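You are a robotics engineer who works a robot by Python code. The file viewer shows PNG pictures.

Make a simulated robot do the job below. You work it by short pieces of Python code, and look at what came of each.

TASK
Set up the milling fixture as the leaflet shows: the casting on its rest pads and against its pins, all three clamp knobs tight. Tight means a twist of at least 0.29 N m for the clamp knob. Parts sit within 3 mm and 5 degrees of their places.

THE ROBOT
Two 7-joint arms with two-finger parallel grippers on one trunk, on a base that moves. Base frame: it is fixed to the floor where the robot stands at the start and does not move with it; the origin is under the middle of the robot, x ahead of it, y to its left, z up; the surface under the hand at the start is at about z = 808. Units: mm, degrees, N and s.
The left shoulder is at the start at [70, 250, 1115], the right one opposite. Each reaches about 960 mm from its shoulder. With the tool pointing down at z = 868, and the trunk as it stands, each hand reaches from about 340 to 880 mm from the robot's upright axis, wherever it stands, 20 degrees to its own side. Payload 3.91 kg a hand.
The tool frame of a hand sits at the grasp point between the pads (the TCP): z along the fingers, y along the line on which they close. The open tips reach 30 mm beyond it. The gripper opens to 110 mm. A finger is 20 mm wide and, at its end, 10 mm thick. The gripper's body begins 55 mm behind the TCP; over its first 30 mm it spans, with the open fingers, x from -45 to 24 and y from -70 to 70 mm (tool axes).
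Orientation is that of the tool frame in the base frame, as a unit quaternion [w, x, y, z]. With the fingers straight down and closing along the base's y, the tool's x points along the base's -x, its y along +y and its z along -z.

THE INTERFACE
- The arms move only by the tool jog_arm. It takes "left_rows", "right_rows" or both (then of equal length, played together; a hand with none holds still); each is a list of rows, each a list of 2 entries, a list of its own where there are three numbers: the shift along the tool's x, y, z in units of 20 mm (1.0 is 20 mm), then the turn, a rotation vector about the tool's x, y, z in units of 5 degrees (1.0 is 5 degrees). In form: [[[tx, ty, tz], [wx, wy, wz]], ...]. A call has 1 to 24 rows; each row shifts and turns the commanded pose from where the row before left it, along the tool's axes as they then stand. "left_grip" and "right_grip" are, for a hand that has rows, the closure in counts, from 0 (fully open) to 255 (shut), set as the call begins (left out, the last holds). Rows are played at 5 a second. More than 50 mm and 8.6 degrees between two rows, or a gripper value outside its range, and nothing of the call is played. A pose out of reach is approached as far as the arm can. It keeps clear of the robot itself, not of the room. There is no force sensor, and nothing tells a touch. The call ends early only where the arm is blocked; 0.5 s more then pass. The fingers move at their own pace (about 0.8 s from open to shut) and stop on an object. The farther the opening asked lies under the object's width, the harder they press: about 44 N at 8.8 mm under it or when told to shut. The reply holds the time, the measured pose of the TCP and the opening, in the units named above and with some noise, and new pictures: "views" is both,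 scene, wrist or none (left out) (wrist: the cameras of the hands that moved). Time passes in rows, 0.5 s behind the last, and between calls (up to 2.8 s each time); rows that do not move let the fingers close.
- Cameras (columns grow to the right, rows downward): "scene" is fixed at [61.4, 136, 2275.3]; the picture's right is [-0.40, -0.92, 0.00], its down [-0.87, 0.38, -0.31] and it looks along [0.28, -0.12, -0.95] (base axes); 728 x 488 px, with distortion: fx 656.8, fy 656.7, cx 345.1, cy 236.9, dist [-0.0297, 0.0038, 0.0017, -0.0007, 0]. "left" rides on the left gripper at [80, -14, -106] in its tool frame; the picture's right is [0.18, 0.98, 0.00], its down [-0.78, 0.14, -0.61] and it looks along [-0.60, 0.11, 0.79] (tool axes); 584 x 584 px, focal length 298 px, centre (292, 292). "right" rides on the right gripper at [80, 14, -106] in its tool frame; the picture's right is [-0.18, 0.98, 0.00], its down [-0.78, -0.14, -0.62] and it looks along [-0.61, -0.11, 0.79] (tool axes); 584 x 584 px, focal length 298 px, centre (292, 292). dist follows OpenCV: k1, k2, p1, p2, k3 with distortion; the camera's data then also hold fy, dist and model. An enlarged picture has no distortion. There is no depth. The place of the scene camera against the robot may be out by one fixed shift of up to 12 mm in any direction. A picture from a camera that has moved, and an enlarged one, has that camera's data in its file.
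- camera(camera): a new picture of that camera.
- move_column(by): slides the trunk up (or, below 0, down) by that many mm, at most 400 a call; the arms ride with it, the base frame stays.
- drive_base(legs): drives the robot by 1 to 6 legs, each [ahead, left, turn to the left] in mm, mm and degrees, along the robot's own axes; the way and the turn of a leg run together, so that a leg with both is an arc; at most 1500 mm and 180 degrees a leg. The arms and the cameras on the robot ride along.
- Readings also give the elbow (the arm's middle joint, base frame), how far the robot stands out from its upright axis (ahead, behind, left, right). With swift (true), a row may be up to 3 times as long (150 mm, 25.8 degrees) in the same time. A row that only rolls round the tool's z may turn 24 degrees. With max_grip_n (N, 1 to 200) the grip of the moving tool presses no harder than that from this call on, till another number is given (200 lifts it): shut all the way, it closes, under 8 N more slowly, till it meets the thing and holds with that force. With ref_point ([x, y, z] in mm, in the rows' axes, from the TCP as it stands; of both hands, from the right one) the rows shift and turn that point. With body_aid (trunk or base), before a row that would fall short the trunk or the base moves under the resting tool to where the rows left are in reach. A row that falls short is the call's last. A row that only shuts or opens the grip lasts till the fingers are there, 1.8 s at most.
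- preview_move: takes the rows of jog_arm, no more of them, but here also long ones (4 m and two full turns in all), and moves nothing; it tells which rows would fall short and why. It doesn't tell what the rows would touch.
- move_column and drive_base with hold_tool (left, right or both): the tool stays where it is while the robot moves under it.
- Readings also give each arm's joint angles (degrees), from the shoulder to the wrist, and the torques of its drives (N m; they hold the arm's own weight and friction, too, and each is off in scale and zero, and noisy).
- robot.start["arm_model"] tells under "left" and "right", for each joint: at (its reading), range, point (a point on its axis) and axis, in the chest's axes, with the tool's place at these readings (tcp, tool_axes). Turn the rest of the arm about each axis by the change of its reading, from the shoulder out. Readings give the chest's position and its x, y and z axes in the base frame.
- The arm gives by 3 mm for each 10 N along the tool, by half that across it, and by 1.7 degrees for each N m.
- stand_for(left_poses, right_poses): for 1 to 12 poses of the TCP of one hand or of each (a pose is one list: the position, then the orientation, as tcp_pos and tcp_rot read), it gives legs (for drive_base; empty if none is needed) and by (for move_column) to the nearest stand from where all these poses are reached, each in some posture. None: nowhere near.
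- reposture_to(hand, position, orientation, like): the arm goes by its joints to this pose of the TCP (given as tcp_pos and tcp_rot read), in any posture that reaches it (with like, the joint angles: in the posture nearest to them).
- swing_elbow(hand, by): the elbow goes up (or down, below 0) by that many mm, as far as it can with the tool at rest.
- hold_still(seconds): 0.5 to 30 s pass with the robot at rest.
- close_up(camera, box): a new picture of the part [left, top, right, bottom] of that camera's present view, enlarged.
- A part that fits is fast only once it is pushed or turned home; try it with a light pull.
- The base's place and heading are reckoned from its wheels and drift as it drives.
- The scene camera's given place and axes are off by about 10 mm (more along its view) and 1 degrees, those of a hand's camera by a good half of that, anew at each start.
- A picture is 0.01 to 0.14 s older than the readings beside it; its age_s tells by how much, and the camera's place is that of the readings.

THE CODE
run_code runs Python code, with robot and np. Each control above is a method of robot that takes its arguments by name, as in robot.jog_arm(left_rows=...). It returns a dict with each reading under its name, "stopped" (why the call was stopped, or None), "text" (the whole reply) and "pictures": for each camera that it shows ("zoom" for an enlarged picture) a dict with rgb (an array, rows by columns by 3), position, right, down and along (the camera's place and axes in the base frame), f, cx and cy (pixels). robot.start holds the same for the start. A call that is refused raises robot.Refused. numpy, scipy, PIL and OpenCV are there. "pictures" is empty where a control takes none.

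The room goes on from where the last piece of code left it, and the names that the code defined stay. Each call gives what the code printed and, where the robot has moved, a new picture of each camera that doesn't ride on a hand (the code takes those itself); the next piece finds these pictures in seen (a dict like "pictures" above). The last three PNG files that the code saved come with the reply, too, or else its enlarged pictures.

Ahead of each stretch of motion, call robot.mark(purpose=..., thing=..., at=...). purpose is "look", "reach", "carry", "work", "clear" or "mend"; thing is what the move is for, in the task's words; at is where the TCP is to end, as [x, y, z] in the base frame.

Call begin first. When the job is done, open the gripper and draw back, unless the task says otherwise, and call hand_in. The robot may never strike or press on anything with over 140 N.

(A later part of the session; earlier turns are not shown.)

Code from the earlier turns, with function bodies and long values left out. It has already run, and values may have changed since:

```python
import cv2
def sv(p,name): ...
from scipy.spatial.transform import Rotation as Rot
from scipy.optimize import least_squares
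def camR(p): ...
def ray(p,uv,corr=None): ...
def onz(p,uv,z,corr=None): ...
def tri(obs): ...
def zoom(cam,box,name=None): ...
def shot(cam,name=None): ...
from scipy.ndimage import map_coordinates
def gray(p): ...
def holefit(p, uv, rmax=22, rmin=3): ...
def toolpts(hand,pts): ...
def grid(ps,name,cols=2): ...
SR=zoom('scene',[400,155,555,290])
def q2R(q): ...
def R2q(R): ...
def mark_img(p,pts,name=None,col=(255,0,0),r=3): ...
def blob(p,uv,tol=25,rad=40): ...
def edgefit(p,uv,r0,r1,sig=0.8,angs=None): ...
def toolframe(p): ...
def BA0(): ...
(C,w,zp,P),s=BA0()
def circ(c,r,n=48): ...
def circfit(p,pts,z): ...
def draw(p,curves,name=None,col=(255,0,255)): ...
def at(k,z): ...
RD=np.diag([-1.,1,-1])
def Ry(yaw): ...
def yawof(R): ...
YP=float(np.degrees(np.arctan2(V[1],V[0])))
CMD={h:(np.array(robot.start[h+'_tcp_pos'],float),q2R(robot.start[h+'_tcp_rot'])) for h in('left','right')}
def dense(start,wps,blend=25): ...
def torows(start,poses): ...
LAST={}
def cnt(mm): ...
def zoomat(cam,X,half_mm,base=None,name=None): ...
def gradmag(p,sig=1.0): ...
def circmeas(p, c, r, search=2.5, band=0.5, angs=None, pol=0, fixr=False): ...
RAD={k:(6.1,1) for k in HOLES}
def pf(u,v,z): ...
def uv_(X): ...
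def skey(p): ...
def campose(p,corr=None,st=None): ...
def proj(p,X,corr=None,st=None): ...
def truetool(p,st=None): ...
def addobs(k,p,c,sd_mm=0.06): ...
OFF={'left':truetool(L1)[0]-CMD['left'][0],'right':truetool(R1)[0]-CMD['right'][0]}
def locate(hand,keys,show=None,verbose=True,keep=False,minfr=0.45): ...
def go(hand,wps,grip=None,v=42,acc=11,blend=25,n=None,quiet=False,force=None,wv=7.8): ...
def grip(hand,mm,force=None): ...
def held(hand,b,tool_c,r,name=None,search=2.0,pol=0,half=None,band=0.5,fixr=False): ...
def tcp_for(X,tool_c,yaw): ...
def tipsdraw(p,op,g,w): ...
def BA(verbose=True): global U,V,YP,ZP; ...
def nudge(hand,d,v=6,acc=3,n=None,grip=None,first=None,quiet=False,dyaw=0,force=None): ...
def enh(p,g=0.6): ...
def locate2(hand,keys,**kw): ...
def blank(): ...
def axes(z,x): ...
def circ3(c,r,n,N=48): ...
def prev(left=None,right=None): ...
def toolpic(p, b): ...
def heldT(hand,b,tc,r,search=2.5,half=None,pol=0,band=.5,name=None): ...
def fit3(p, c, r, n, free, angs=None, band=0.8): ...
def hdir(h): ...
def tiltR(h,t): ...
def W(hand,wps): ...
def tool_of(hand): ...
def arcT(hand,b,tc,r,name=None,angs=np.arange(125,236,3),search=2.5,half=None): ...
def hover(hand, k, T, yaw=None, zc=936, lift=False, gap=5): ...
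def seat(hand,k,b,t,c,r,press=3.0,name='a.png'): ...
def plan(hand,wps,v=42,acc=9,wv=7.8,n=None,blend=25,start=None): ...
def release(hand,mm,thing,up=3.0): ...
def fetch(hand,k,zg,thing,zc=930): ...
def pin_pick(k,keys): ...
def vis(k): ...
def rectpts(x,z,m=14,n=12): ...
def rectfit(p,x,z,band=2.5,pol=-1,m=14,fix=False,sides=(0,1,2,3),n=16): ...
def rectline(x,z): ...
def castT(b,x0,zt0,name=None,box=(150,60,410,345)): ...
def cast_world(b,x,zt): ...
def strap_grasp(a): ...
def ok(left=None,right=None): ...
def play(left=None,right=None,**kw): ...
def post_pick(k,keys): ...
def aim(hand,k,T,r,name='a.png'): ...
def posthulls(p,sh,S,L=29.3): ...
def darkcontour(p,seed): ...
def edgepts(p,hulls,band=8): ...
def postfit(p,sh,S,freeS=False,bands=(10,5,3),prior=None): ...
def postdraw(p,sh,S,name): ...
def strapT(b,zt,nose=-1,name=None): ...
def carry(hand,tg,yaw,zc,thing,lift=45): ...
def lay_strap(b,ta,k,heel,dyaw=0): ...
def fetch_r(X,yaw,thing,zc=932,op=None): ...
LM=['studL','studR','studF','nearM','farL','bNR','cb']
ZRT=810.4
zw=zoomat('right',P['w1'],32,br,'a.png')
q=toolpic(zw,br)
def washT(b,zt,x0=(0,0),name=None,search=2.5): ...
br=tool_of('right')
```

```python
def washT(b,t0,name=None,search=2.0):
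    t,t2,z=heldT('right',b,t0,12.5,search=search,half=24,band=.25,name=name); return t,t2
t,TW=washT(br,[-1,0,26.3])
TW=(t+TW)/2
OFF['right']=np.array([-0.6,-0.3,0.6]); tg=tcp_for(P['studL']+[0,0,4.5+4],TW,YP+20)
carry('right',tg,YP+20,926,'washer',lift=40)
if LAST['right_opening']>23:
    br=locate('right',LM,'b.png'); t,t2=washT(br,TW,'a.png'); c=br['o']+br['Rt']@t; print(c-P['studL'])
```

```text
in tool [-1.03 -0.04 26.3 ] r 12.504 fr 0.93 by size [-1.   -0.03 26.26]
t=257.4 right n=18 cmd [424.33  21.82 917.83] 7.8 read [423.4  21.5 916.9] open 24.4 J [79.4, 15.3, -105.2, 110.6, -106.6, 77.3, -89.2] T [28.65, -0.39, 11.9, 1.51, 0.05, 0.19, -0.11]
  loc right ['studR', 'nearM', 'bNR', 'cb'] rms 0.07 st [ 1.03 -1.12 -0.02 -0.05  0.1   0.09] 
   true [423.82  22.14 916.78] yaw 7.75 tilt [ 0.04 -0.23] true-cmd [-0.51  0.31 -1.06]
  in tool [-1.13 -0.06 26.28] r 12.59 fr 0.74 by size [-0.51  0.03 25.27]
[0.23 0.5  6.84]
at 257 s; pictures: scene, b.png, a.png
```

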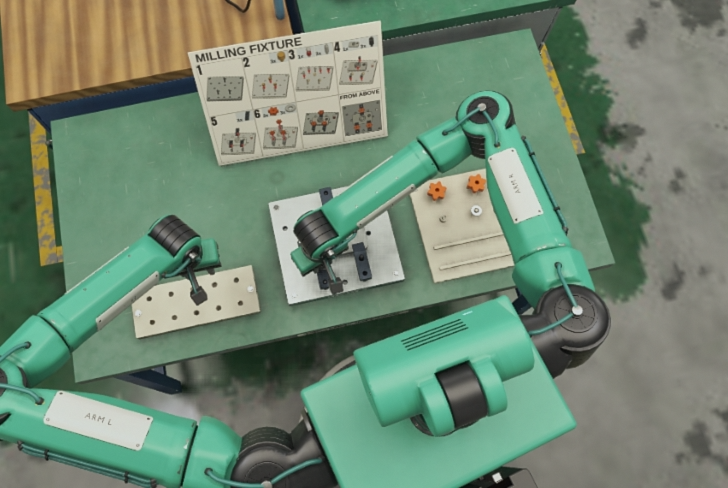

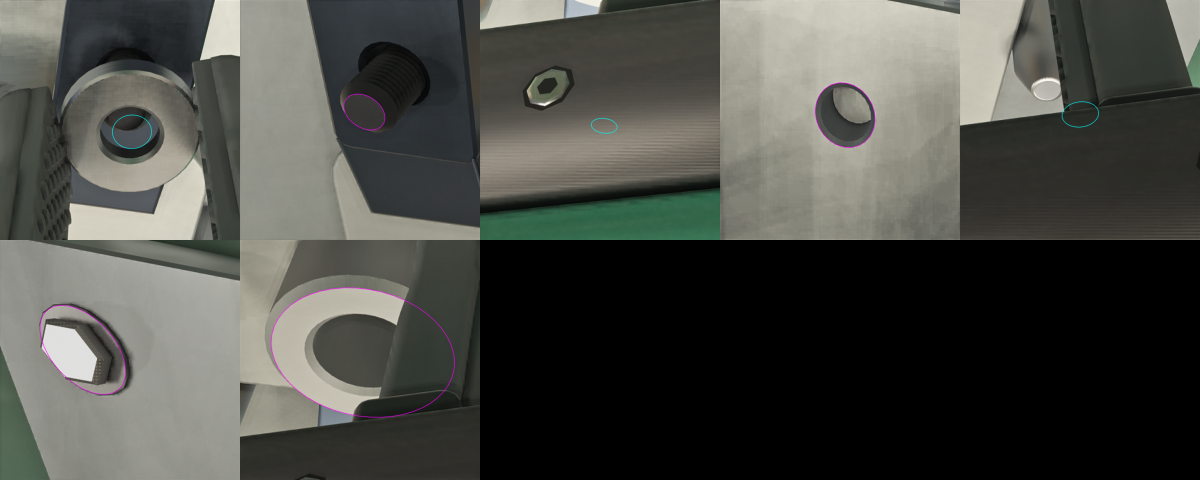

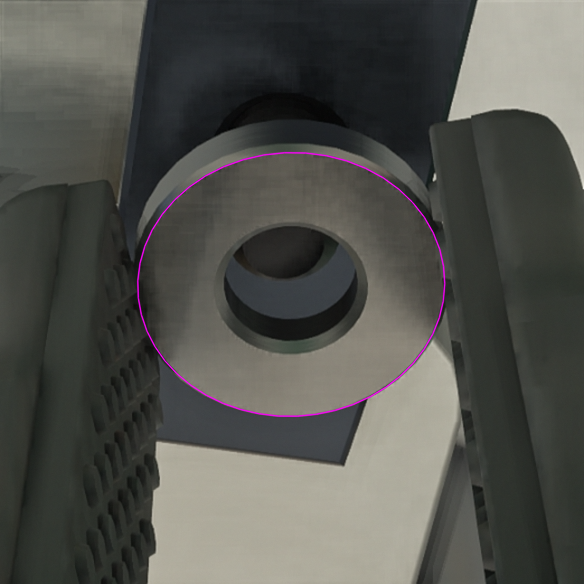

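```python
def lay_washer(b,t,k):
    c=b['o']+b['Rt']@t; e=P[k]-c; dz=ZP+43.3+4-0.6-c[2]
    robot.mark(purpose='carry',thing='washer',at=[float(x) for x in np.round(b['o']+[e[0],e[1],dz])])
    nudge('right',[e[0],e[1],dz],first=[e[0],e[1],-1],v=4,acc=3)
    b=locate('right',LM); t,_=washT(b,t,'a.png',search=1.0); c=b['o']+b['Rt']@t; print('  washer top',c-P[k],'above plate',c[2]-ZP); return b,c[2]-ZP
br,h=lay_washer(br,t,'studL')
if 45.5<h<48.8:
    release('right',38,'washer',up=1.0)
    OFF['right']=np.array([-0.6,-0.5,1.0])
    fetch_r(at('w2',823.5+24.5),YP,'washer',zc=928)
    br=tool_of('right'); t,t2=washT(br,br['Rt'].T@(P['w2']-br['o']),'b.png',search=3)
```

```text
t=258.9 right n=6 cmd [424.11  21.32 899.53] 7.8 read [423.9  20.8 898.7] open 24.0 J [78.0, 15.3, -106.3, 109.6, -108.3, 76.2, -89.4] T [26.4, 0.48, 10.83, 1.72, -0.09, 0.17, -0.05]
  loc right ['studL', 'studR', 'nearM', 'cb'] rms 0.09 st [-0.39 -1.82  0.96  0.04  0.07 -0.11] 
   true [423.59  20.85 899.68] yaw 7.75 tilt [-0.06 -0.08] true-cmd [-0.52 -0.48  0.14]
  in tool [-1.41 -0.06 26.28] r 12.626 fr 0.79 by size [-0.54  0.06 24.87]
  washer top [  0.22  -0.68 -10.26] above plate 47.89761560164129
t=259.7 right n=1 cmd [424.11  21.32 900.53] 7.8 read [424.1  20.9 898.9] open 38.2 J [78.0, 15.2, -106.3, 109.5, -108.1, 76.2, -89.5] T [28.08, -0.69, 11.84, 1.6, -0.03, 0.13, 0.01]
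t=264.0 right n=16 cmd [ 409.34 -367.99  847.  ] -12.2 read [ 408.4 -367.6  847.9] open 38.2 J [77.2, 70.6, -116.0, 119.1, -115.2, 59.7, -111.1] T [16.25, 2.19, 9.98, 1.7, 0.09, 0.22, -0.11]
  in tool [ 0.23  0.22 23.81] r 12.33 fr 0.96 by size [-0.93  0.05 25.72]
at 264 s; pictures: scene, a.png, b.png
```

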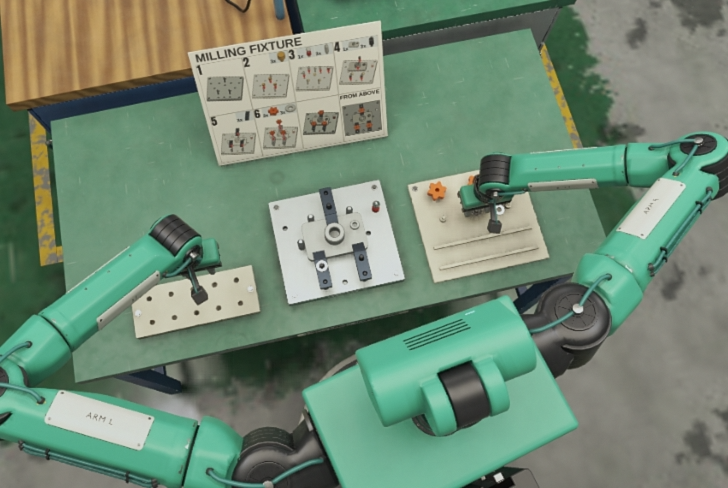

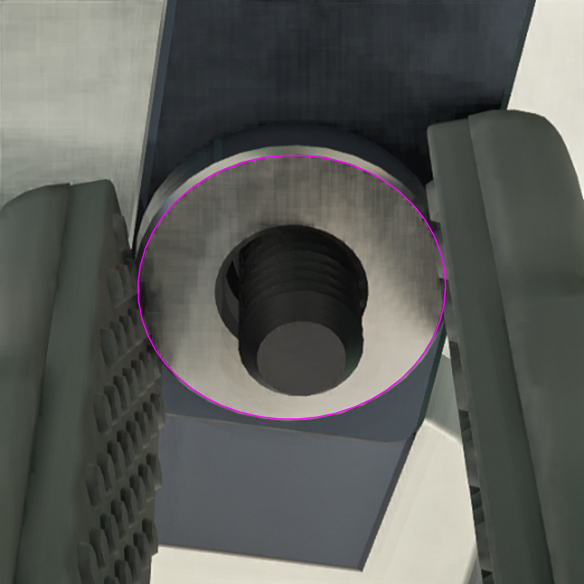

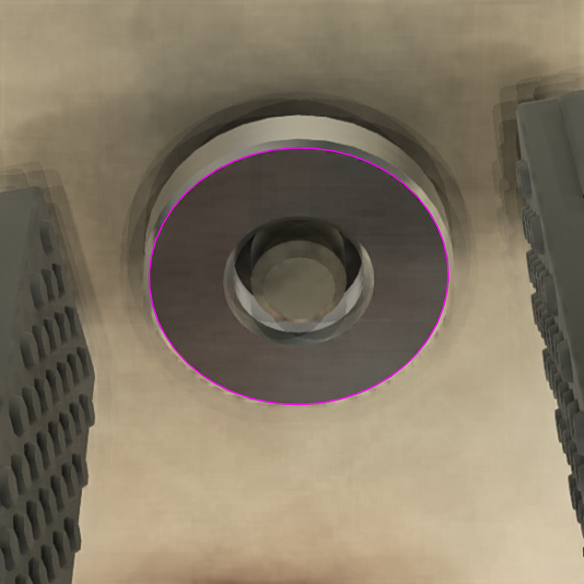

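```python
play(right=[(CMD['right'][0]+[0,0,-0.4],CMD['right'][1])],right_grip=255)
br=tool_of('right'); t,TW=washT(br,t2); 
OFF['right']=np.array([-0.5,-0.6,0.6]); tg=tcp_for(P['studF']+[0,0,4.5+4],TW,YP)
carry('right',tg,YP,926,'washer',lift=35)
if LAST['right_opening']>23:
    br=locate('right',LM,'b.png'); t,t2=washT(br,TW,'a.png'); c=br['o']+br['Rt']@t; print(c-P['studF'])
```

```text
t=265.4 right n=1 cmd [ 409.34 -367.99  846.6 ] -12.2 read [ 408.3 -367.4  848.3] open 25.2 J [77.2, 70.5, -115.9, 119.0, -114.8, 59.8, -111.3] T [17.03, 3.18, 10.19, 1.61, 0.04, 0.13, -0.12]
  in tool [-0.97 -0.04 25.72] r 12.504 fr 0.83 by size [-0.94 -0.03 25.68]
t=270.4 right n=19 cmd [545.59 -49.8  917.23] -12.2 read [544.4 -52.5 916.8] open 25.1 J [81.4, 23.7, -103.7, 97.8, -100.6, 74.1, -91.0] T [31.76, -0.01, 12.76, 1.14, -0.09, 0.23, -0.04]
  loc right ['farL', 'cb'] rms 0.0 st [ 0.52 -0.65  0.56  0.   -0.01 -0.  ] 
   true [545.31 -51.01 916.63] yaw -12.31 tilt [-0.2  0.1] true-cmd [-0.29 -1.21 -0.6 ]
  in tool [-1.01 -0.07 25.68] r 12.551 fr 0.76 by size [-0.65 -0.02 25.1 ]
[ 0.18 -0.62  7.29]
at 270 s; pictures: scene, b.png, a.png
```

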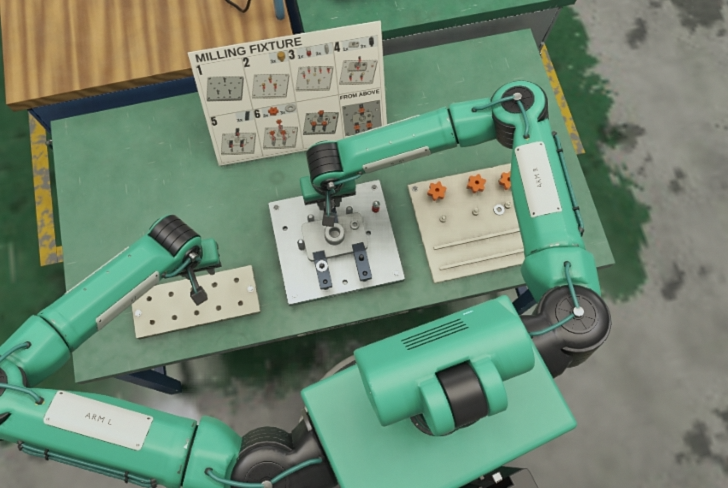

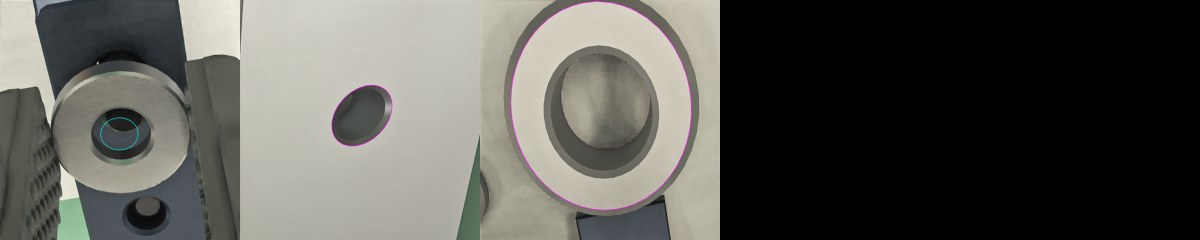

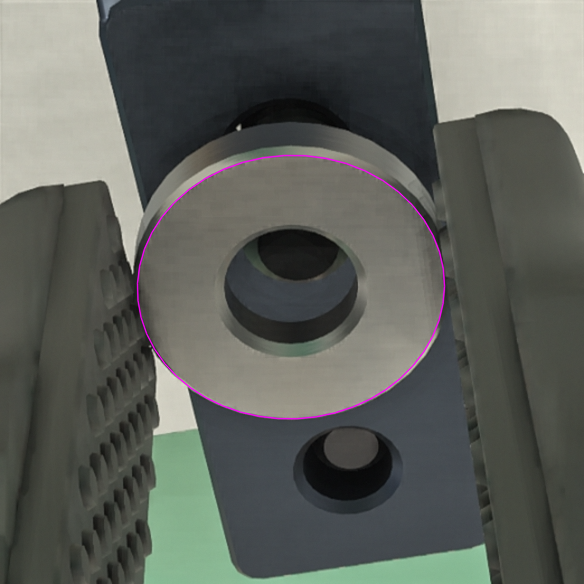

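```python
br,h=lay_washer(br,t,'studF')
if 45.5<h<48.8:
    release('right',38,'washer',up=1.0)
    OFF['right']=np.array([-0.6,-0.4,1.5]); YW3=YP-70
    fetch_r(at('w3',ZRT+33),YW3,'washer',zc=928)
    br=tool_of('right'); t,t2=washT(br,br['Rt'].T@(P['w3']-br['o']),'b.png',search=3)
```

```text
t=271.9 right n=6 cmd [545.42 -49.18 898.48] -12.2 read [546.4 -49.9 898.8] open 25.1 J [79.9, 23.1, -104.4, 96.4, -101.9, 73.0, -91.2] T [29.99, -0.43, 11.26, 0.99, 0.15, 0.12, 0.02]
  loc right ['farL', 'cb'] rms 0.01 st [ 0.14 -0.23  0.72  0.01  0.    0.01] 
   true [545.75 -49.61 899.47] yaw -12.31 tilt [-0.14 -0.06] true-cmd [ 0.33 -0.43  0.99]
  in tool [-1.02 -0.05 25.68] r 12.534 fr 0.81 by size [-0.79 -0.02 25.3 ]
  washer top [ 0.67  0.72 -9.86] above plate 48.29311936967213
t=272.4 right n=1 cmd [545.42 -49.18 899.48] -12.2 read [545.9 -49.5 898.7] open 38.3 J [79.9, 23.0, -104.5, 96.5, -101.9, 73.1, -91.2] T [32.02, 0.63, 13.05, 0.86, -0.03, 0.05, -0.07]
t=276.9 right n=17 cmd [ 391.36 -421.8   841.9 ] -82.2 read [ 389.1 -422.   841.6] open 38.3 J [71.8, 78.0, -111.7, 117.7, -115.0, 57.7, -49.9] T [13.41, 4.01, 10.25, 1.75, -0.03, 0.15, 0.05]
  in tool [-1.12  1.87 28.93] r 12.491 fr 0.99 by size [-1.19  1.86 29.04]
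at 277 s; pictures: scene, a.png, b.png
```

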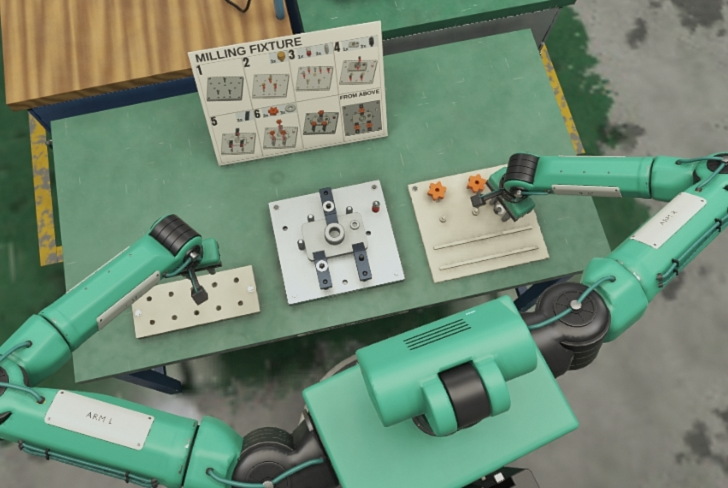

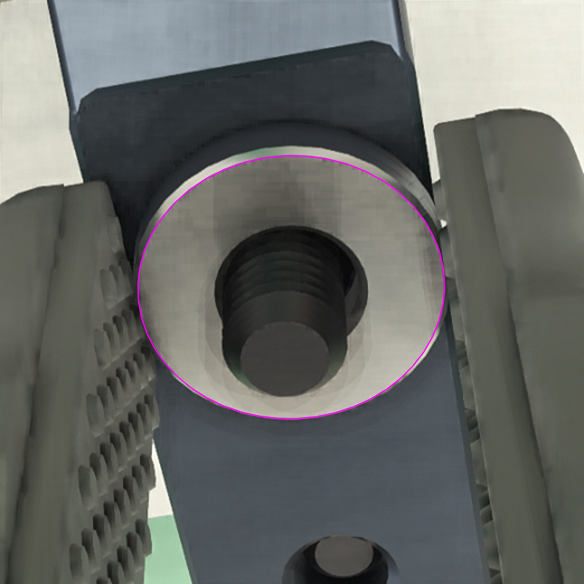

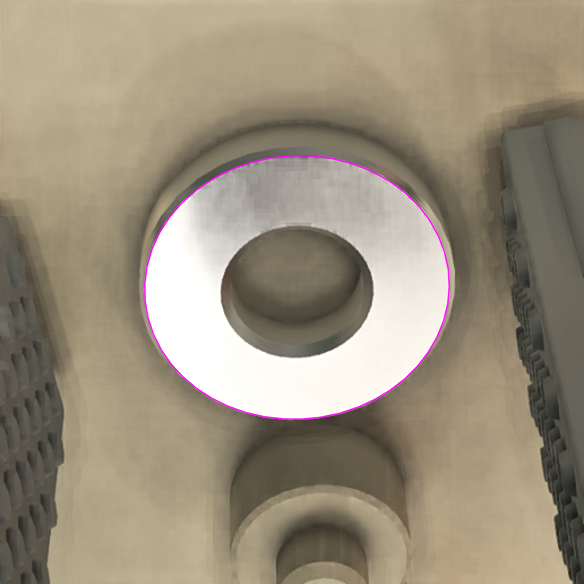

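```python
play(right=[(CMD['right'][0]+br['Rt']@np.array([-0.5,1.8,3.4]),CMD['right'][1])])
br=tool_of('right'); t,t2=washT(br,[-.7,0,26.2])
if t2[2]<27.0:
    grip('right',0); br=tool_of('right'); t,TW=washT(br,t2,'c.png')
    OFF['right']=np.array([-0.5,-0.6,0.0]); tg=tcp_for(P['studR']+[0,0,4.5+4],TW,YW3)
    carry('right',tg,YW3,926,'washer',lift=40)
    if LAST['right_opening']>23:
        br=locate('right',LM,'b.png'); t,t2=washT(br,TW,'a.png'); c=br['o']+br['Rt']@t; print(c-P['studR'])
```

```text
t=277.5 right n=1 cmd [ 393.22 -422.06  838.51] -82.2 read [ 391.1 -422.   838.3] open 38.3 J [71.5, 77.6, -111.6, 117.1, -114.9, 57.4, -49.9] T [13.56, 4.93, 9.86, 2.05, -0.08, 0.03, -0.04]
  in tool [-1.19 -0.49 26.2 ] r 12.526 fr 0.97 by size [-1.01 -0.47 25.91]
t=278.9 right n=1 cmd [ 393.22 -422.06  838.51] -82.2 read [ 390.9 -422.3  838.3] open 24.6 J [71.5, 77.6, -111.6, 117.1, -114.9, 57.3, -49.9] T [13.82, 4.03, 9.73, 1.58, -0.13, 0.12, -0.04]
  in tool [-0.99 -0.02 25.91] r 12.493 fr 0.85 by size [-1.04 -0.02 26.  ]
t=283.9 right n=20 cmd [406.09 -64.62 918.15] -82.2 read [406.3 -65.  917.4] open 24.6 J [74.9, 29.4, -102.2, 121.2, -112.1, 80.6, -2.6] T [25.98, 0.97, 10.81, 2.14, -0.08, -0.07, -0.04]
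  loc right ['studL', 'studF', 'nearM', 'cb'] rms 0.06 st [-1.01 -1.19 -0.17 -0.01  0.   -0.03] 
   true [405.66 -64.56 917.94] yaw -82.36 tilt [ 0.14 -0.02] true-cmd [-0.43  0.06 -0.21]
  in tool [-1.02 -0.01 26.  ] r 12.502 fr 0.65 by size [-1.   -0.01 25.97]
[0.14 0.67 8.29]
at 284 s; pictures: scene, c.png, b.png, a.png
```

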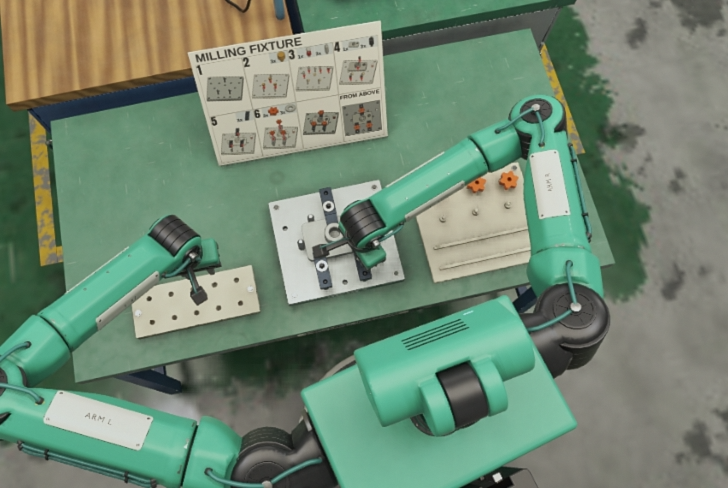

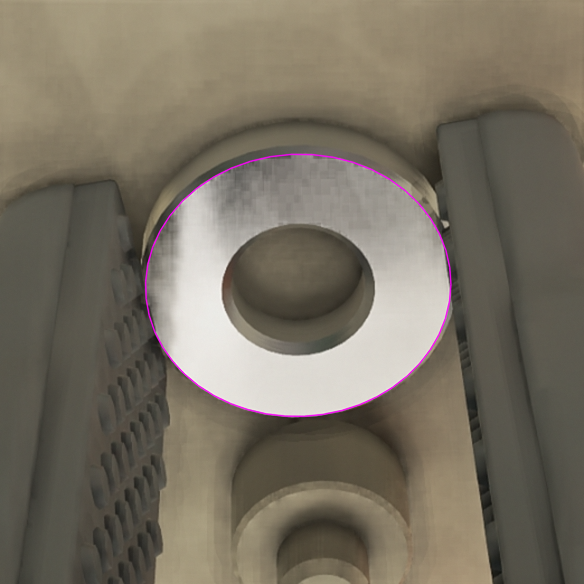

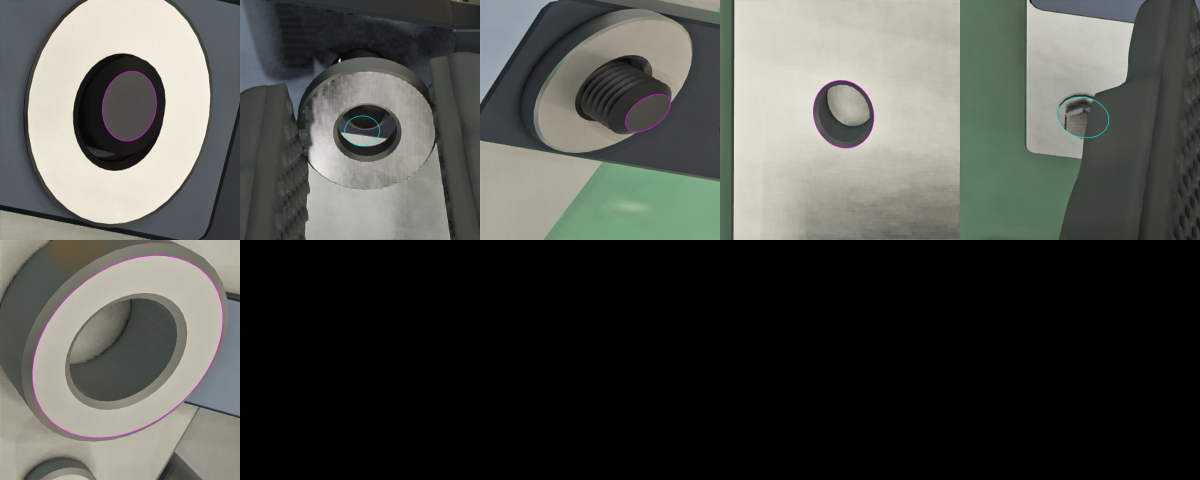

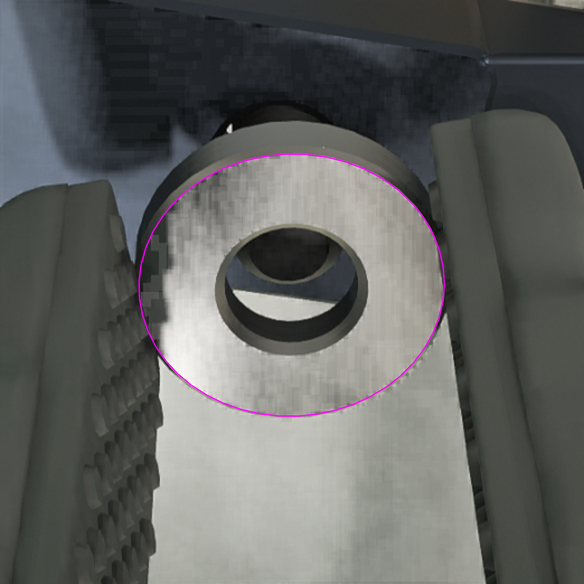

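```python
br,h=lay_washer(br,t,'studR')
KS={k:zoomat('scene',P[k],30) for k in('k1','k2','k3')}
def starfit(p,c0,z):
    im=cv2.GaussianBlur(np.asarray(p['rgb']).astype(np.float32),(0,0),1.0); c=np.r_[c0[:2],z]
    cc,r_,sd,fr=circmeas(p,c,5.2,search=2.5,band=.5,pol=1)
    a=np.radians(np.arange(0,360,2.)); D=np.stack([np.cos(a),np.sin(a),0*a],1); rs=np.arange(8,28,.1)
    u=proj(p,cc+D[:,None]*rs[None,:,None])-.5; v=np.stack([map_coordinates(im[...,j],[u[...,1],u[...,0]],order=1,mode='nearest') for j in range(3)],-1)
    ref=np.median(v[:,:20].reshape(-1,3),0); out=np.linalg.norm(v-ref,axis=-1)>16; R_=rs[out.argmax(1)]
    A=np.c_[np.ones(len(a)),np.cos(6*a),np.sin(6*a)]; s_=least_squares(lambda x:A@x-R_,[18,0,0],loss='soft_l1',f_scale=.3).x
    return cc,r_,float(np.degrees(np.arctan2(s_[2],s_[1]))/6),s_[0],np.hypot(*s_[1:]),np.percentile(R_,[3,97]),cc+D*R_[:,None]
ims=[]; KPH={}
for k in KS:
    cc,r_,ph,m,am,mm,cur=starfit(KS[k],P[k],837.5); print(k,cc,uv_(cc),round(r_,2),'lobe heading',round(ph,1),round(m,1),round(am,1),mm); P[k]=cc; KPH[k]=ph; ims.append(draw(KS[k],[cur]))
grid(ims,'b.png',3)
```

```text
t=285.7 right n=6 cmd [405.95 -65.29 898.4 ] -82.2 read [405.  -65.7 898.4] open 23.9 J [73.8, 29.1, -104.0, 119.8, -113.9, 78.8, -2.8] T [24.5, 1.0, 9.78, 0.95, -0.21, 0.01, -0.04]
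  loc right ['studL', 'studR', 'nearM', 'cb'] rms 0.06 st [-0.6  -0.6   1.31 -0.    0.04 -0.  ] 
   true [404.94 -65.51 899.86] yaw -82.26 tilt [0.13 0.02] true-cmd [-1.01 -0.21  1.46]
  in tool [-1.09  0.01 26.  ] r 12.563 fr 0.65 by size [-0.66  0.07 25.29]
  washer top [-0.55 -0.32 -9.79] above plate 48.36728873361153
k1 [ 491.62 -301.19  837.5 ] [256.38 168.65 837.5 ] 5.46 lobe heading -24.5 8.2 0.1 [ 8.   25.33]
k2 [ 467.04 -398.41  837.5 ] [356.6  165.21 837.5 ] 5.25 lobe heading 27.9 15.0 4.6 [ 8.  22.3]
k3 [ 442.15 -472.15  837.5 ] [433.94 156.5  837.5 ] 5.25 lobe heading 17.8 18.9 3.3 [15.7  22.36]
at 286 s; pictures: scene, a.png
```

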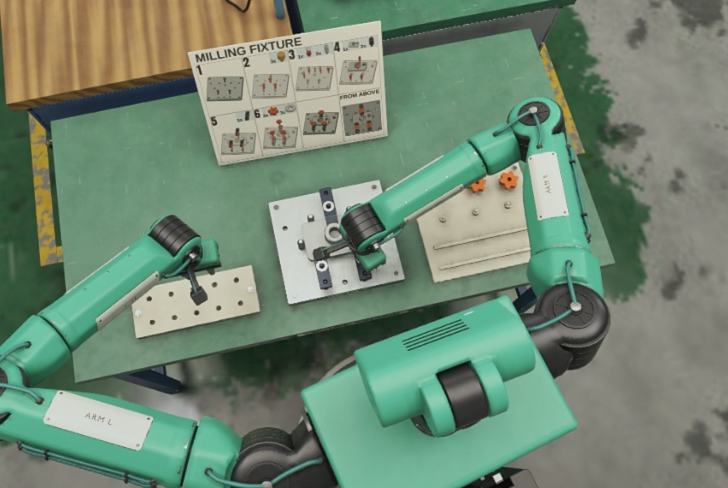

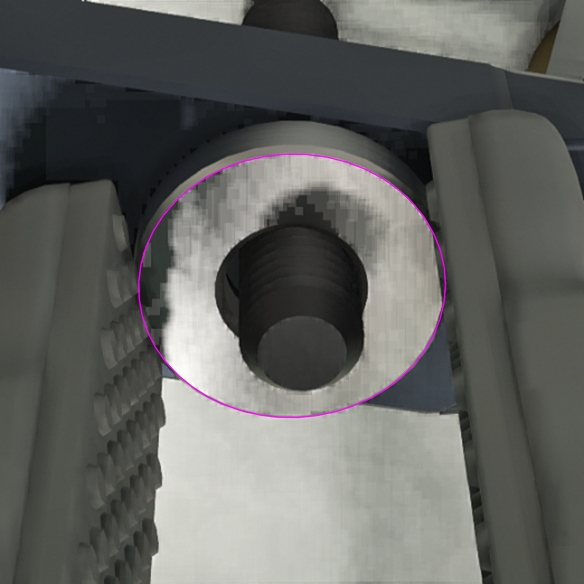

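```python
P['k1']=pf(259.7,166.9,837.5)
for k in('k1','k2','k3'):
    cc,r_,ph,m,am,mm,cur=starfit(SR,P[k],837.5); print(k,cc,uv_(cc),round(r_,2),'lobe heading',round(ph,1),round(m,1),round(am,1),mm); P[k]=cc; KPH[k]=ph
def near60(ph,y): return ph+60*round((y-ph)/60)
YK=near60(KPH['k1'],5); print(YK)
release('right',40,'washer',up=1.5)
OFF['right']=np.array([-0.7,-0.5,0.8])
fetch_r(at('k1',851.5),YK,'clamp knob',zc=928,op=56)
def knobT(b,t0,name=None):
    t0=np.array(t0,float); z=zoomat('right',b['o']+b['Rt']@t0,32,b); q=toolpic(z,b)
    cc,r_,ph,m,am,mm,cur=starfit(q,RD@t0,-t0[2]); t=RD@cc; cam=RD@q['position']
    print('  knob in tool',t,'bore r',round(r_,3),'lobe',round(ph,1),'mean r',round(m,2),mm)
    if name: draw(q,[cur,circ(cc,r_)],name)
    return t,ph,z
br=tool_of('right'); t,ph,z=knobT(br,br['Rt'].T@(P['k1']-br['o']),'a.png'); shot('right','b.png')
```

```text
k1 [ 489.22 -304.18  837.5 ] [259.81 166.94 837.5 ] 5.12 lobe heading 17.7 18.4 3.2 [14.9 21.8]
k2 [ 466.99 -398.47  837.5 ] [356.67 165.18 837.5 ] 5.15 lobe heading 19.5 18.4 3.2 [15.24 21.9 ]
k3 [ 442.06 -472.27  837.5 ] [434.07 156.43 837.5 ] 5.13 lobe heading 17.8 18.5 3.2 [15.24 22.  ]
17.69364084610341
t=286.5 right n=1 cmd [405.95 -65.29 899.9 ] -82.2 read [404.5 -65.5 898.7] open 40.0 J [73.8, 29.1, -104.0, 120.0, -113.8, 78.9, -2.7] T [25.91, 0.94, 10.8, 2.12, -0.14, 0.05, -0.1]
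t=291.0 right n=20 cmd [ 489.92 -303.68  850.7 ] 17.7 read [ 490.2 -303.2  851.4] open 56.1 J [81.3, 55.3, -116.4, 109.0, -107.8, 60.7, -137.6] T [23.25, 2.42, 10.45, 1.52, -0.1, -0.05, -0.12]
  knob in tool [ 1.3  -0.28 13.56] bore r 5.297 lobe 13.5 mean r 15.41 [ 8.7  22.56]
at 291 s; pictures: scene, a.png, b.png
```

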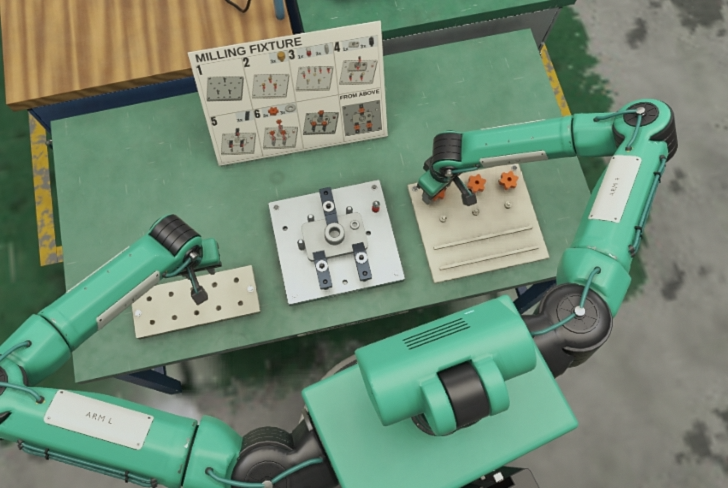

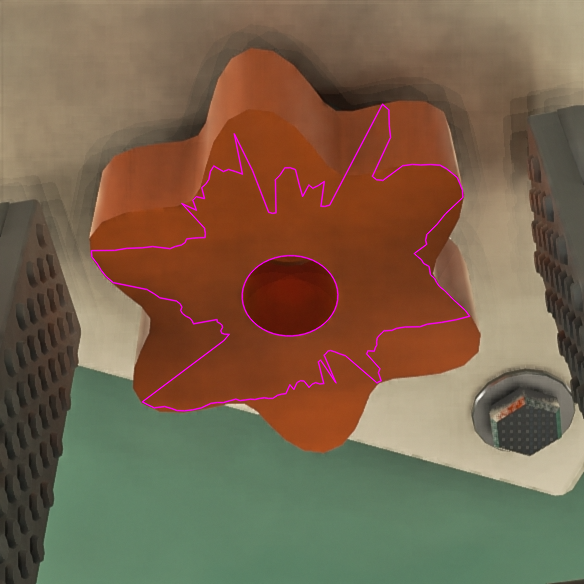

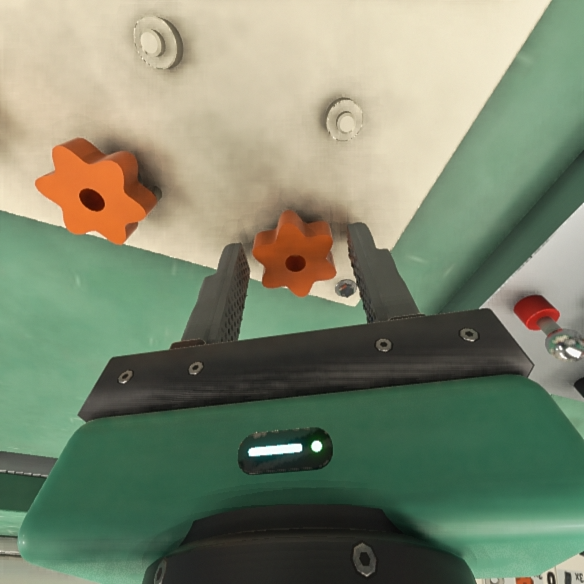

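```python
def starcurve(c,ph,m=18.95,am=3.3,n=180):
    a=np.radians(np.arange(0,360,360/n)); r=m+am*np.cos(6*(a-np.radians(ph))); return np.array(c,float)+np.stack([r*np.cos(a),r*np.sin(a),0*a],1)
def starphase(p,c,m0=18.95):
    im=gradmag(p)
    def samp(X):
        u=proj(p,X)-.5; return np.stack([map_coordinates(im[...,j],[u[...,1],u[...,0]],order=1,mode='nearest') for j in range(3)],-1)
    best=(-1,0,0)
    for m in m0+np.arange(-.6,.61,.1):
        for ph in np.arange(-30,30,.5):
            s_=np.sqrt(np.linalg.norm(samp(starcurve(c,ph,m+.3))-samp(starcurve(c,ph,m-.3)),axis=-1)).mean()
            if s_>best[0]: best=(s_,ph,m)
    return best[1],best[2]
def knobT(b,t0,name=None):
    t0=np.array(t0,float); z=zoomat('right',b['o']+b['Rt']@t0,32,b); q=toolpic(z,b)
    cc,r_,sd,fr=circmeas(q,RD@t0,5.25,search=2.5,band=.4); ph,m=starphase(q,cc); t=RD@cc; cam=RD@q['position']; t2=cam+(t-cam)*5.25/r_
    print('  knob in tool',t,'bore r',round(r_,3),round(fr,2),'by size',t2,'lobe',round(ph,1),'mean r',round(m,2))
    if name: draw(q,[starcurve(cc,ph,m),circ(cc,r_)],name)
    return t,t2,ph
t,t2,ph=knobT(br,t)
play(right=[(CMD['right'][0]+br['Rt']@np.array([1.6,-0.2,0]),CMD['right'][1])])
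grip('right',0,force=200)
br=tool_of('right'); t,t2,ph=knobT(br,[0,0,t2[2]],'a.png'); print(br['o'])
```

```text
knob in tool [ 1.31 -0.27 13.56] bore r 5.297 0.97 by size [ 2.05 -0.16 12.42] lobe 0.5 mean r 19.35
t=291.8 right n=1 cmd [ 488.46 -304.35  850.71] 17.7 read [ 486.6 -306.2  850.7] open 56.1 J [81.1, 55.5, -116.4, 109.2, -108.0, 60.6, -137.6] T [23.3, 2.34, 10.97, 1.63, -0.07, 0.03, -0.1]
t=293.2 right n=1 cmd [ 488.46 -304.35  850.71] 17.7 read [ 486.7 -305.9  850.8] open 39.7 J [81.1, 55.7, -116.3, 109.2, -107.8, 60.4, -138.2] T [23.73, 1.71, 10.49, 1.11, 0.02, 0.07, -0.06]
  knob in tool [-0.98  0.06 12.42] bore r 5.279 0.92 by size [-0.5   0.13 11.72] lobe 0.0 mean r 19.25
[ 487.29 -304.24  849.77]
at 293 s; pictures: scene, a.png
```

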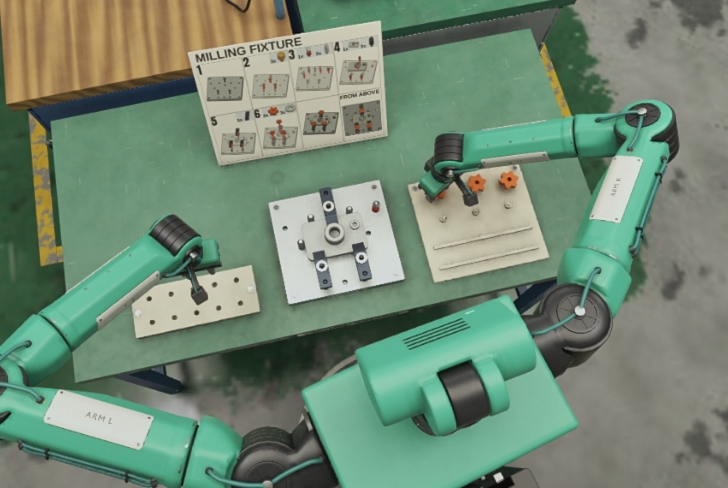

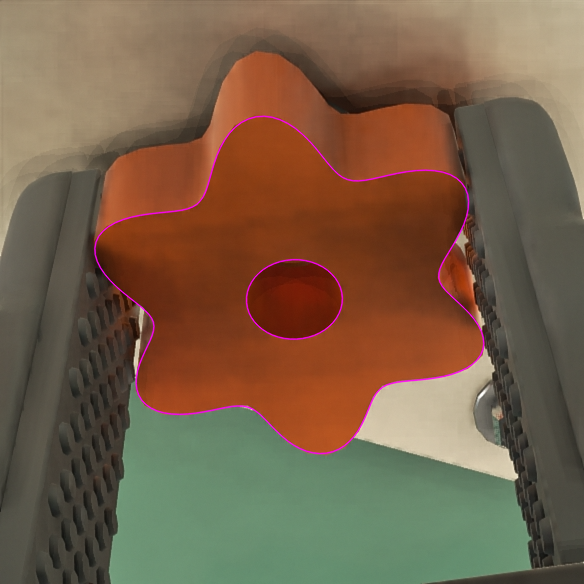

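```python
TK=np.array([-0.7,0.1,12.0]); OFF['right']=np.array([-0.4,0.0,-0.3])
Y0=80.; tg=tcp_for(P['studL']+[0,0,5+28],TK,Y0)
carry('right',tg,Y0,938,'clamp knob',lift=40)
print([l for l in LAST['text'].split('\n') if 'allow' in l])
LM=['studL','studR','studF','nearM','farL','bNR','cb']
if LAST['right_opening']>37:
    br=locate('right',LM,'b.png'); t,t2,ph=knobT(br,TK,'a.png'); c=br['o']+br['Rt']@t; print(c-P['studL'])
    zl=zoomat('left',P['studL']+[0,0,10],45,name='c.png')
```

```text
t=298.2 right n=20 cmd [425.12  20.92 928.96] 80.0 read [424.8  20.9 929.2] open 39.7 J [86.2, 13.9, -110.3, 111.2, -101.7, 71.9, -160.0] T [29.36, 0.98, 12.22, 1.07, -0.12, 0.02, -0.03]
["right joints allow a turn about the tool's z of: [350.0, -10.0]"]
  loc right ['studR', 'studF', 'nearM', 'farL', 'cb'] rms 0.06 st [ 0.72 -0.47  1.76  0.11 -0.02 -0.08] 
   true [425.21  21.12 928.76] yaw 79.82 tilt [-0.09 -0.22] true-cmd [ 0.09  0.2  -0.2 ]
  knob in tool [-0.68  0.11 12.  ] bore r 5.257 1.0 by size [-0.56  0.13 11.83] lobe 0.0 mean r 19.25
[ 0.46  0.14 33.1 ]
at 298 s; pictures: scene, b.png, a.png, c.png
```

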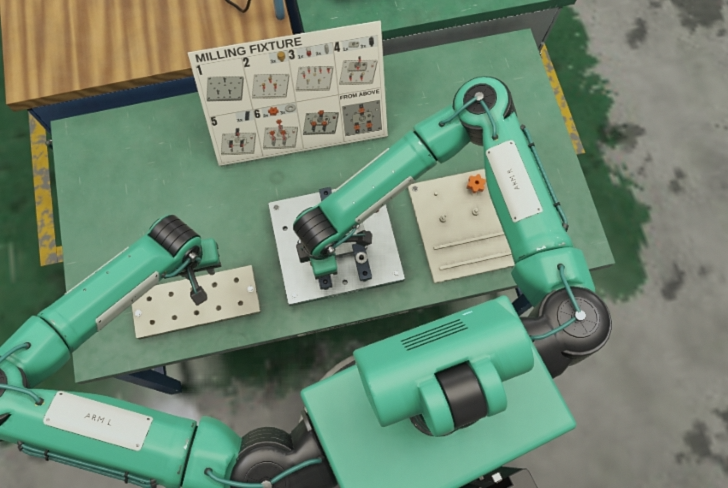

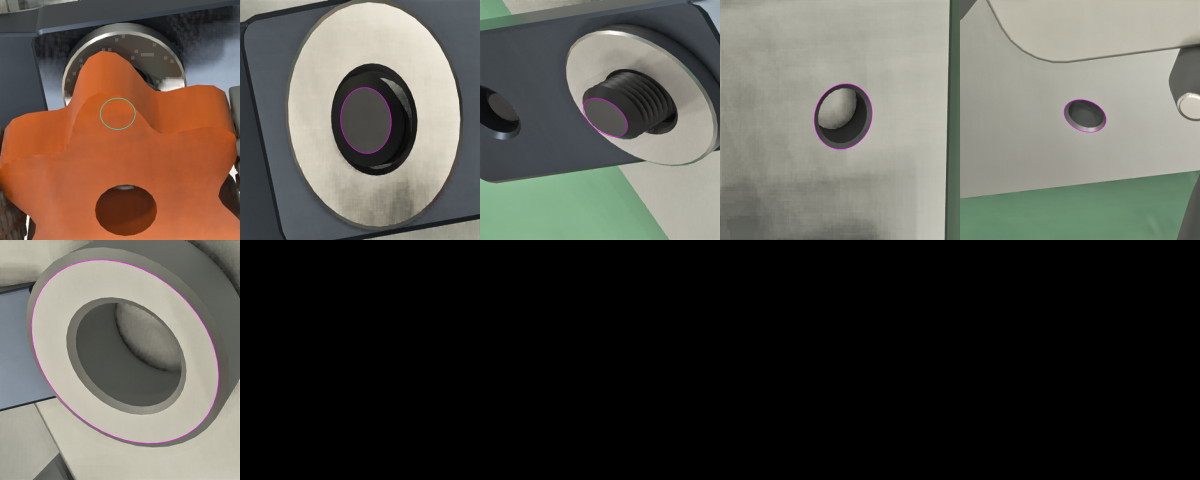

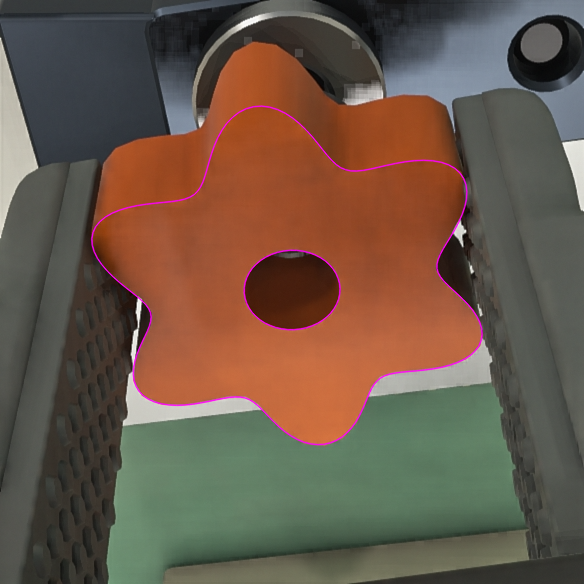

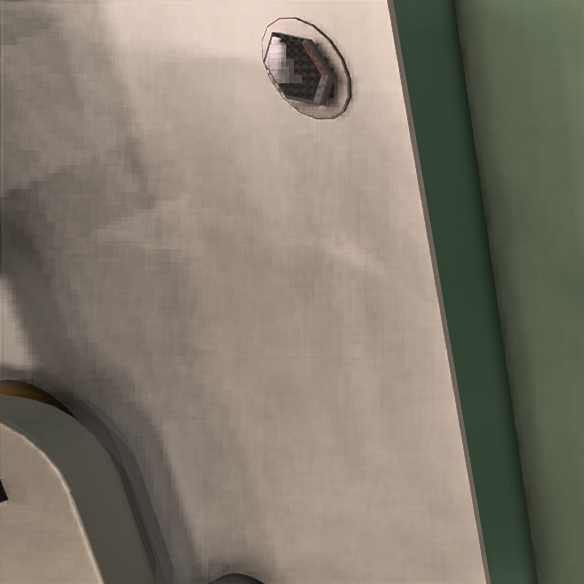

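```python
e=P['studL']-c
robot.mark(purpose='carry',thing='clamp knob',at=[425,21,920])
nudge('right',[e[0],e[1],-9.5],first=[e[0],e[1],-2],v=3,acc=2)
def kstate(k,t0,name=None):
    b=locate('right',[x for x in LM if x!=k],verbose=False); t,t2,ph=knobT(b,t0,name); c=b['o']+b['Rt']@t
    print('  t',LAST['t'],'knob top over stud',c-P[k],'true-cmd',b['o']-CMD['right'][0],'yaw err',round((yawof(b['Rt'])-yawof(CMD['right'][1])+180)%360-180,2),'T7',LAST['right_joint torques'][6],'open',LAST['right_opening'])
    return b,t,c
br,t,c=kstate('studL',t,'a.png')
```

```text
t=299.4 right n=5 cmd [424.66  20.78 919.46] 80.0 read [424.3  18.5 921. ] open 39.7 J [85.6, 13.9, -110.8, 110.9, -102.5, 71.5, -159.9] T [22.67, -0.46, 8.52, 0.51, -0.04, -0.62, -0.21]
  knob in tool [-0.64  0.11 12.  ] bore r 5.26 1.0 by size [-0.49  0.14 11.77] lobe 0.0 mean r 19.25
  t 299.4 knob top over stud [-0.38 -0.95 26.99] true-cmd [-0.31 -0.71  3.19] yaw err -0.17 T7 -0.21 open 39.7
at 299 s; pictures: scene, a.png
```

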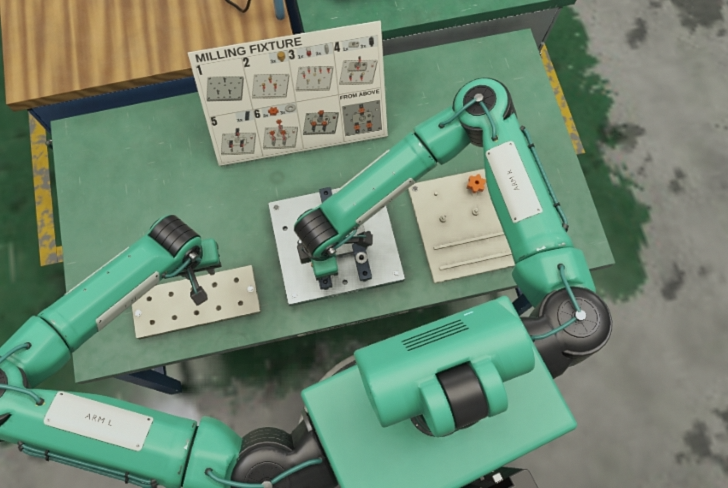

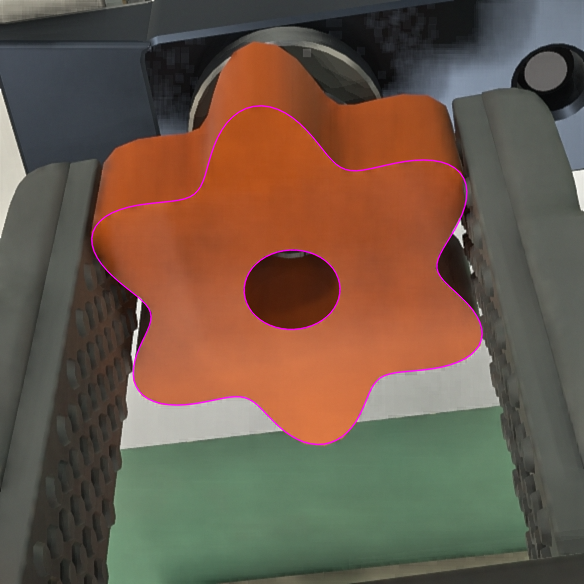

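```python
def turn_about(hand,tk,deg,feed,n,shift=(0,0,0),lead=0):
    p,R=CMD[hand]; A=p+R@np.array([tk[0],tk[1],0])+np.array(shift,float); ps=[(p+np.array(shift,float),R)]*lead
    for i in range(1,n+1):
        Q=Rot.from_euler('z',-deg*i/n,degrees=True).as_matrix()@R; ps.append((A-Q@np.array([tk[0],tk[1],0])-[0,0,feed*i/n],Q))
    return ps
robot.mark(purpose='work',thing='clamp knob',at=[425,21,921])
e=P['studL']-c
play(right=turn_about('right',t,180,0.6,22,shift=[e[0],e[1],0.8],lead=1))
br,t,c=kstate('studL',t,'a.png')
```

```text
t=304.4 right n=23 cmd [425.04  23.04 919.66] -100.0 read [425.7  23.1 921. ] open 39.7 J [69.9, 17.0, -94.7, 110.4, -111.9, 86.9, 14.7] T [24.24, 0.49, 8.08, 1.32, -0.22, 0.53, -0.04]
  knob in tool [-0.65  0.1  12.  ] bore r 5.254 1.0 by size [-0.59  0.11 11.91] lobe 0.0 mean r 19.25
  t 304.4 knob top over stud [ 0.78  1.11 25.78] true-cmd [0.53 0.33 1.79] yaw err 0.14 T7 -0.04 open 39.7
at 304 s; pictures: scene, a.png
```

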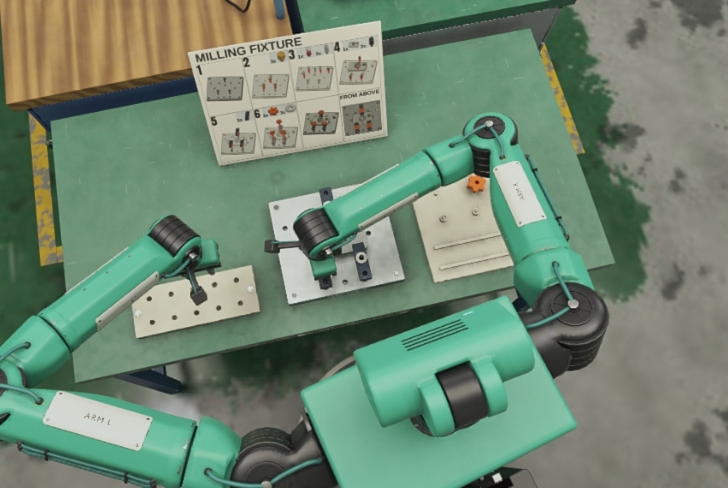

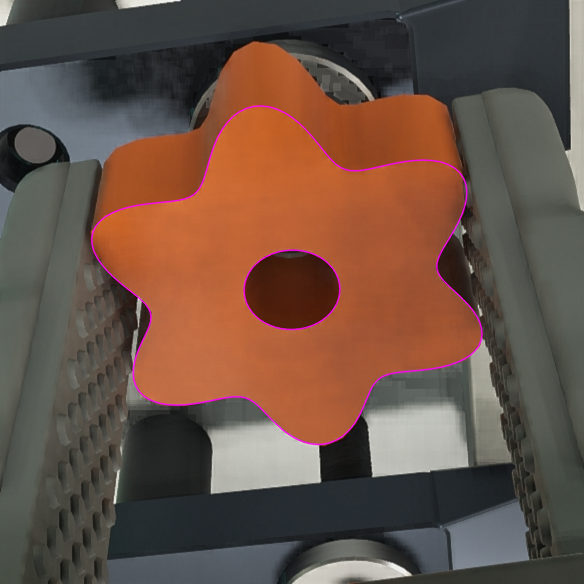

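```python
print(P['studL'])
tk=np.array([-1.6,0,0]); p,R=CMD['right']; sh=P['studL']-(p+R@tk); sh[2]=0; print(sh)
play(right=turn_about('right',tk,120,0.6,15,shift=sh))
br,t,c=kstate('studL',t); z0=c[2]; d0=br['o'][2]-CMD['right'][0][2]
nudge('right',[0,0,d0+1.8],n=2)
br,t,c=kstate('studL',t,'a.png'); print('rise',c[2]-z0)
```

```text
[424.74  21.62 883.66]
[-0.02  0.16  0.  ]
t=307.7 right n=15 cmd [425.97  20.6  919.06] 140.0 read [426.6  19.2 919.9] open 39.7 J [54.7, 16.7, -79.0, 110.7, -122.3, 100.7, 127.8] T [22.02, -0.03, 8.11, 2.63, 0.17, 0.47, -0.07]
  knob in tool [-0.67  0.1  12.  ] bore r 5.265 1.0 by size [-0.42  0.13 11.63] lobe 0.0 mean r 19.25
  t 307.7 knob top over stud [ 0.81 -0.8  25.98] true-cmd [ 0.13 -0.13  2.59] yaw err -0.14 T7 -0.07 open 39.7
t=308.3 right n=2 cmd [425.97  20.6  923.44] 140.0 read [426.6  19.3 919.9] open 39.7 J [54.8, 16.6, -79.0, 110.8, -122.3, 100.9, 127.9] T [30.35, -3.09, 14.24, 4.22, 0.3, 0.41, -0.09]
  knob in tool [-0.67  0.1  12.  ] bore r 5.262 1.0 by size [-0.47  0.12 11.71] lobe 0.0 mean r 19.25
  t 308.3 knob top over stud [ 0.83 -0.76 26.  ] true-cmd [ 0.17 -0.08 -1.79] yaw err -0.23 T7 -0.09 open 39.7
rise 0.012354776256643163
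at 308 s; pictures: scene, a.png
```

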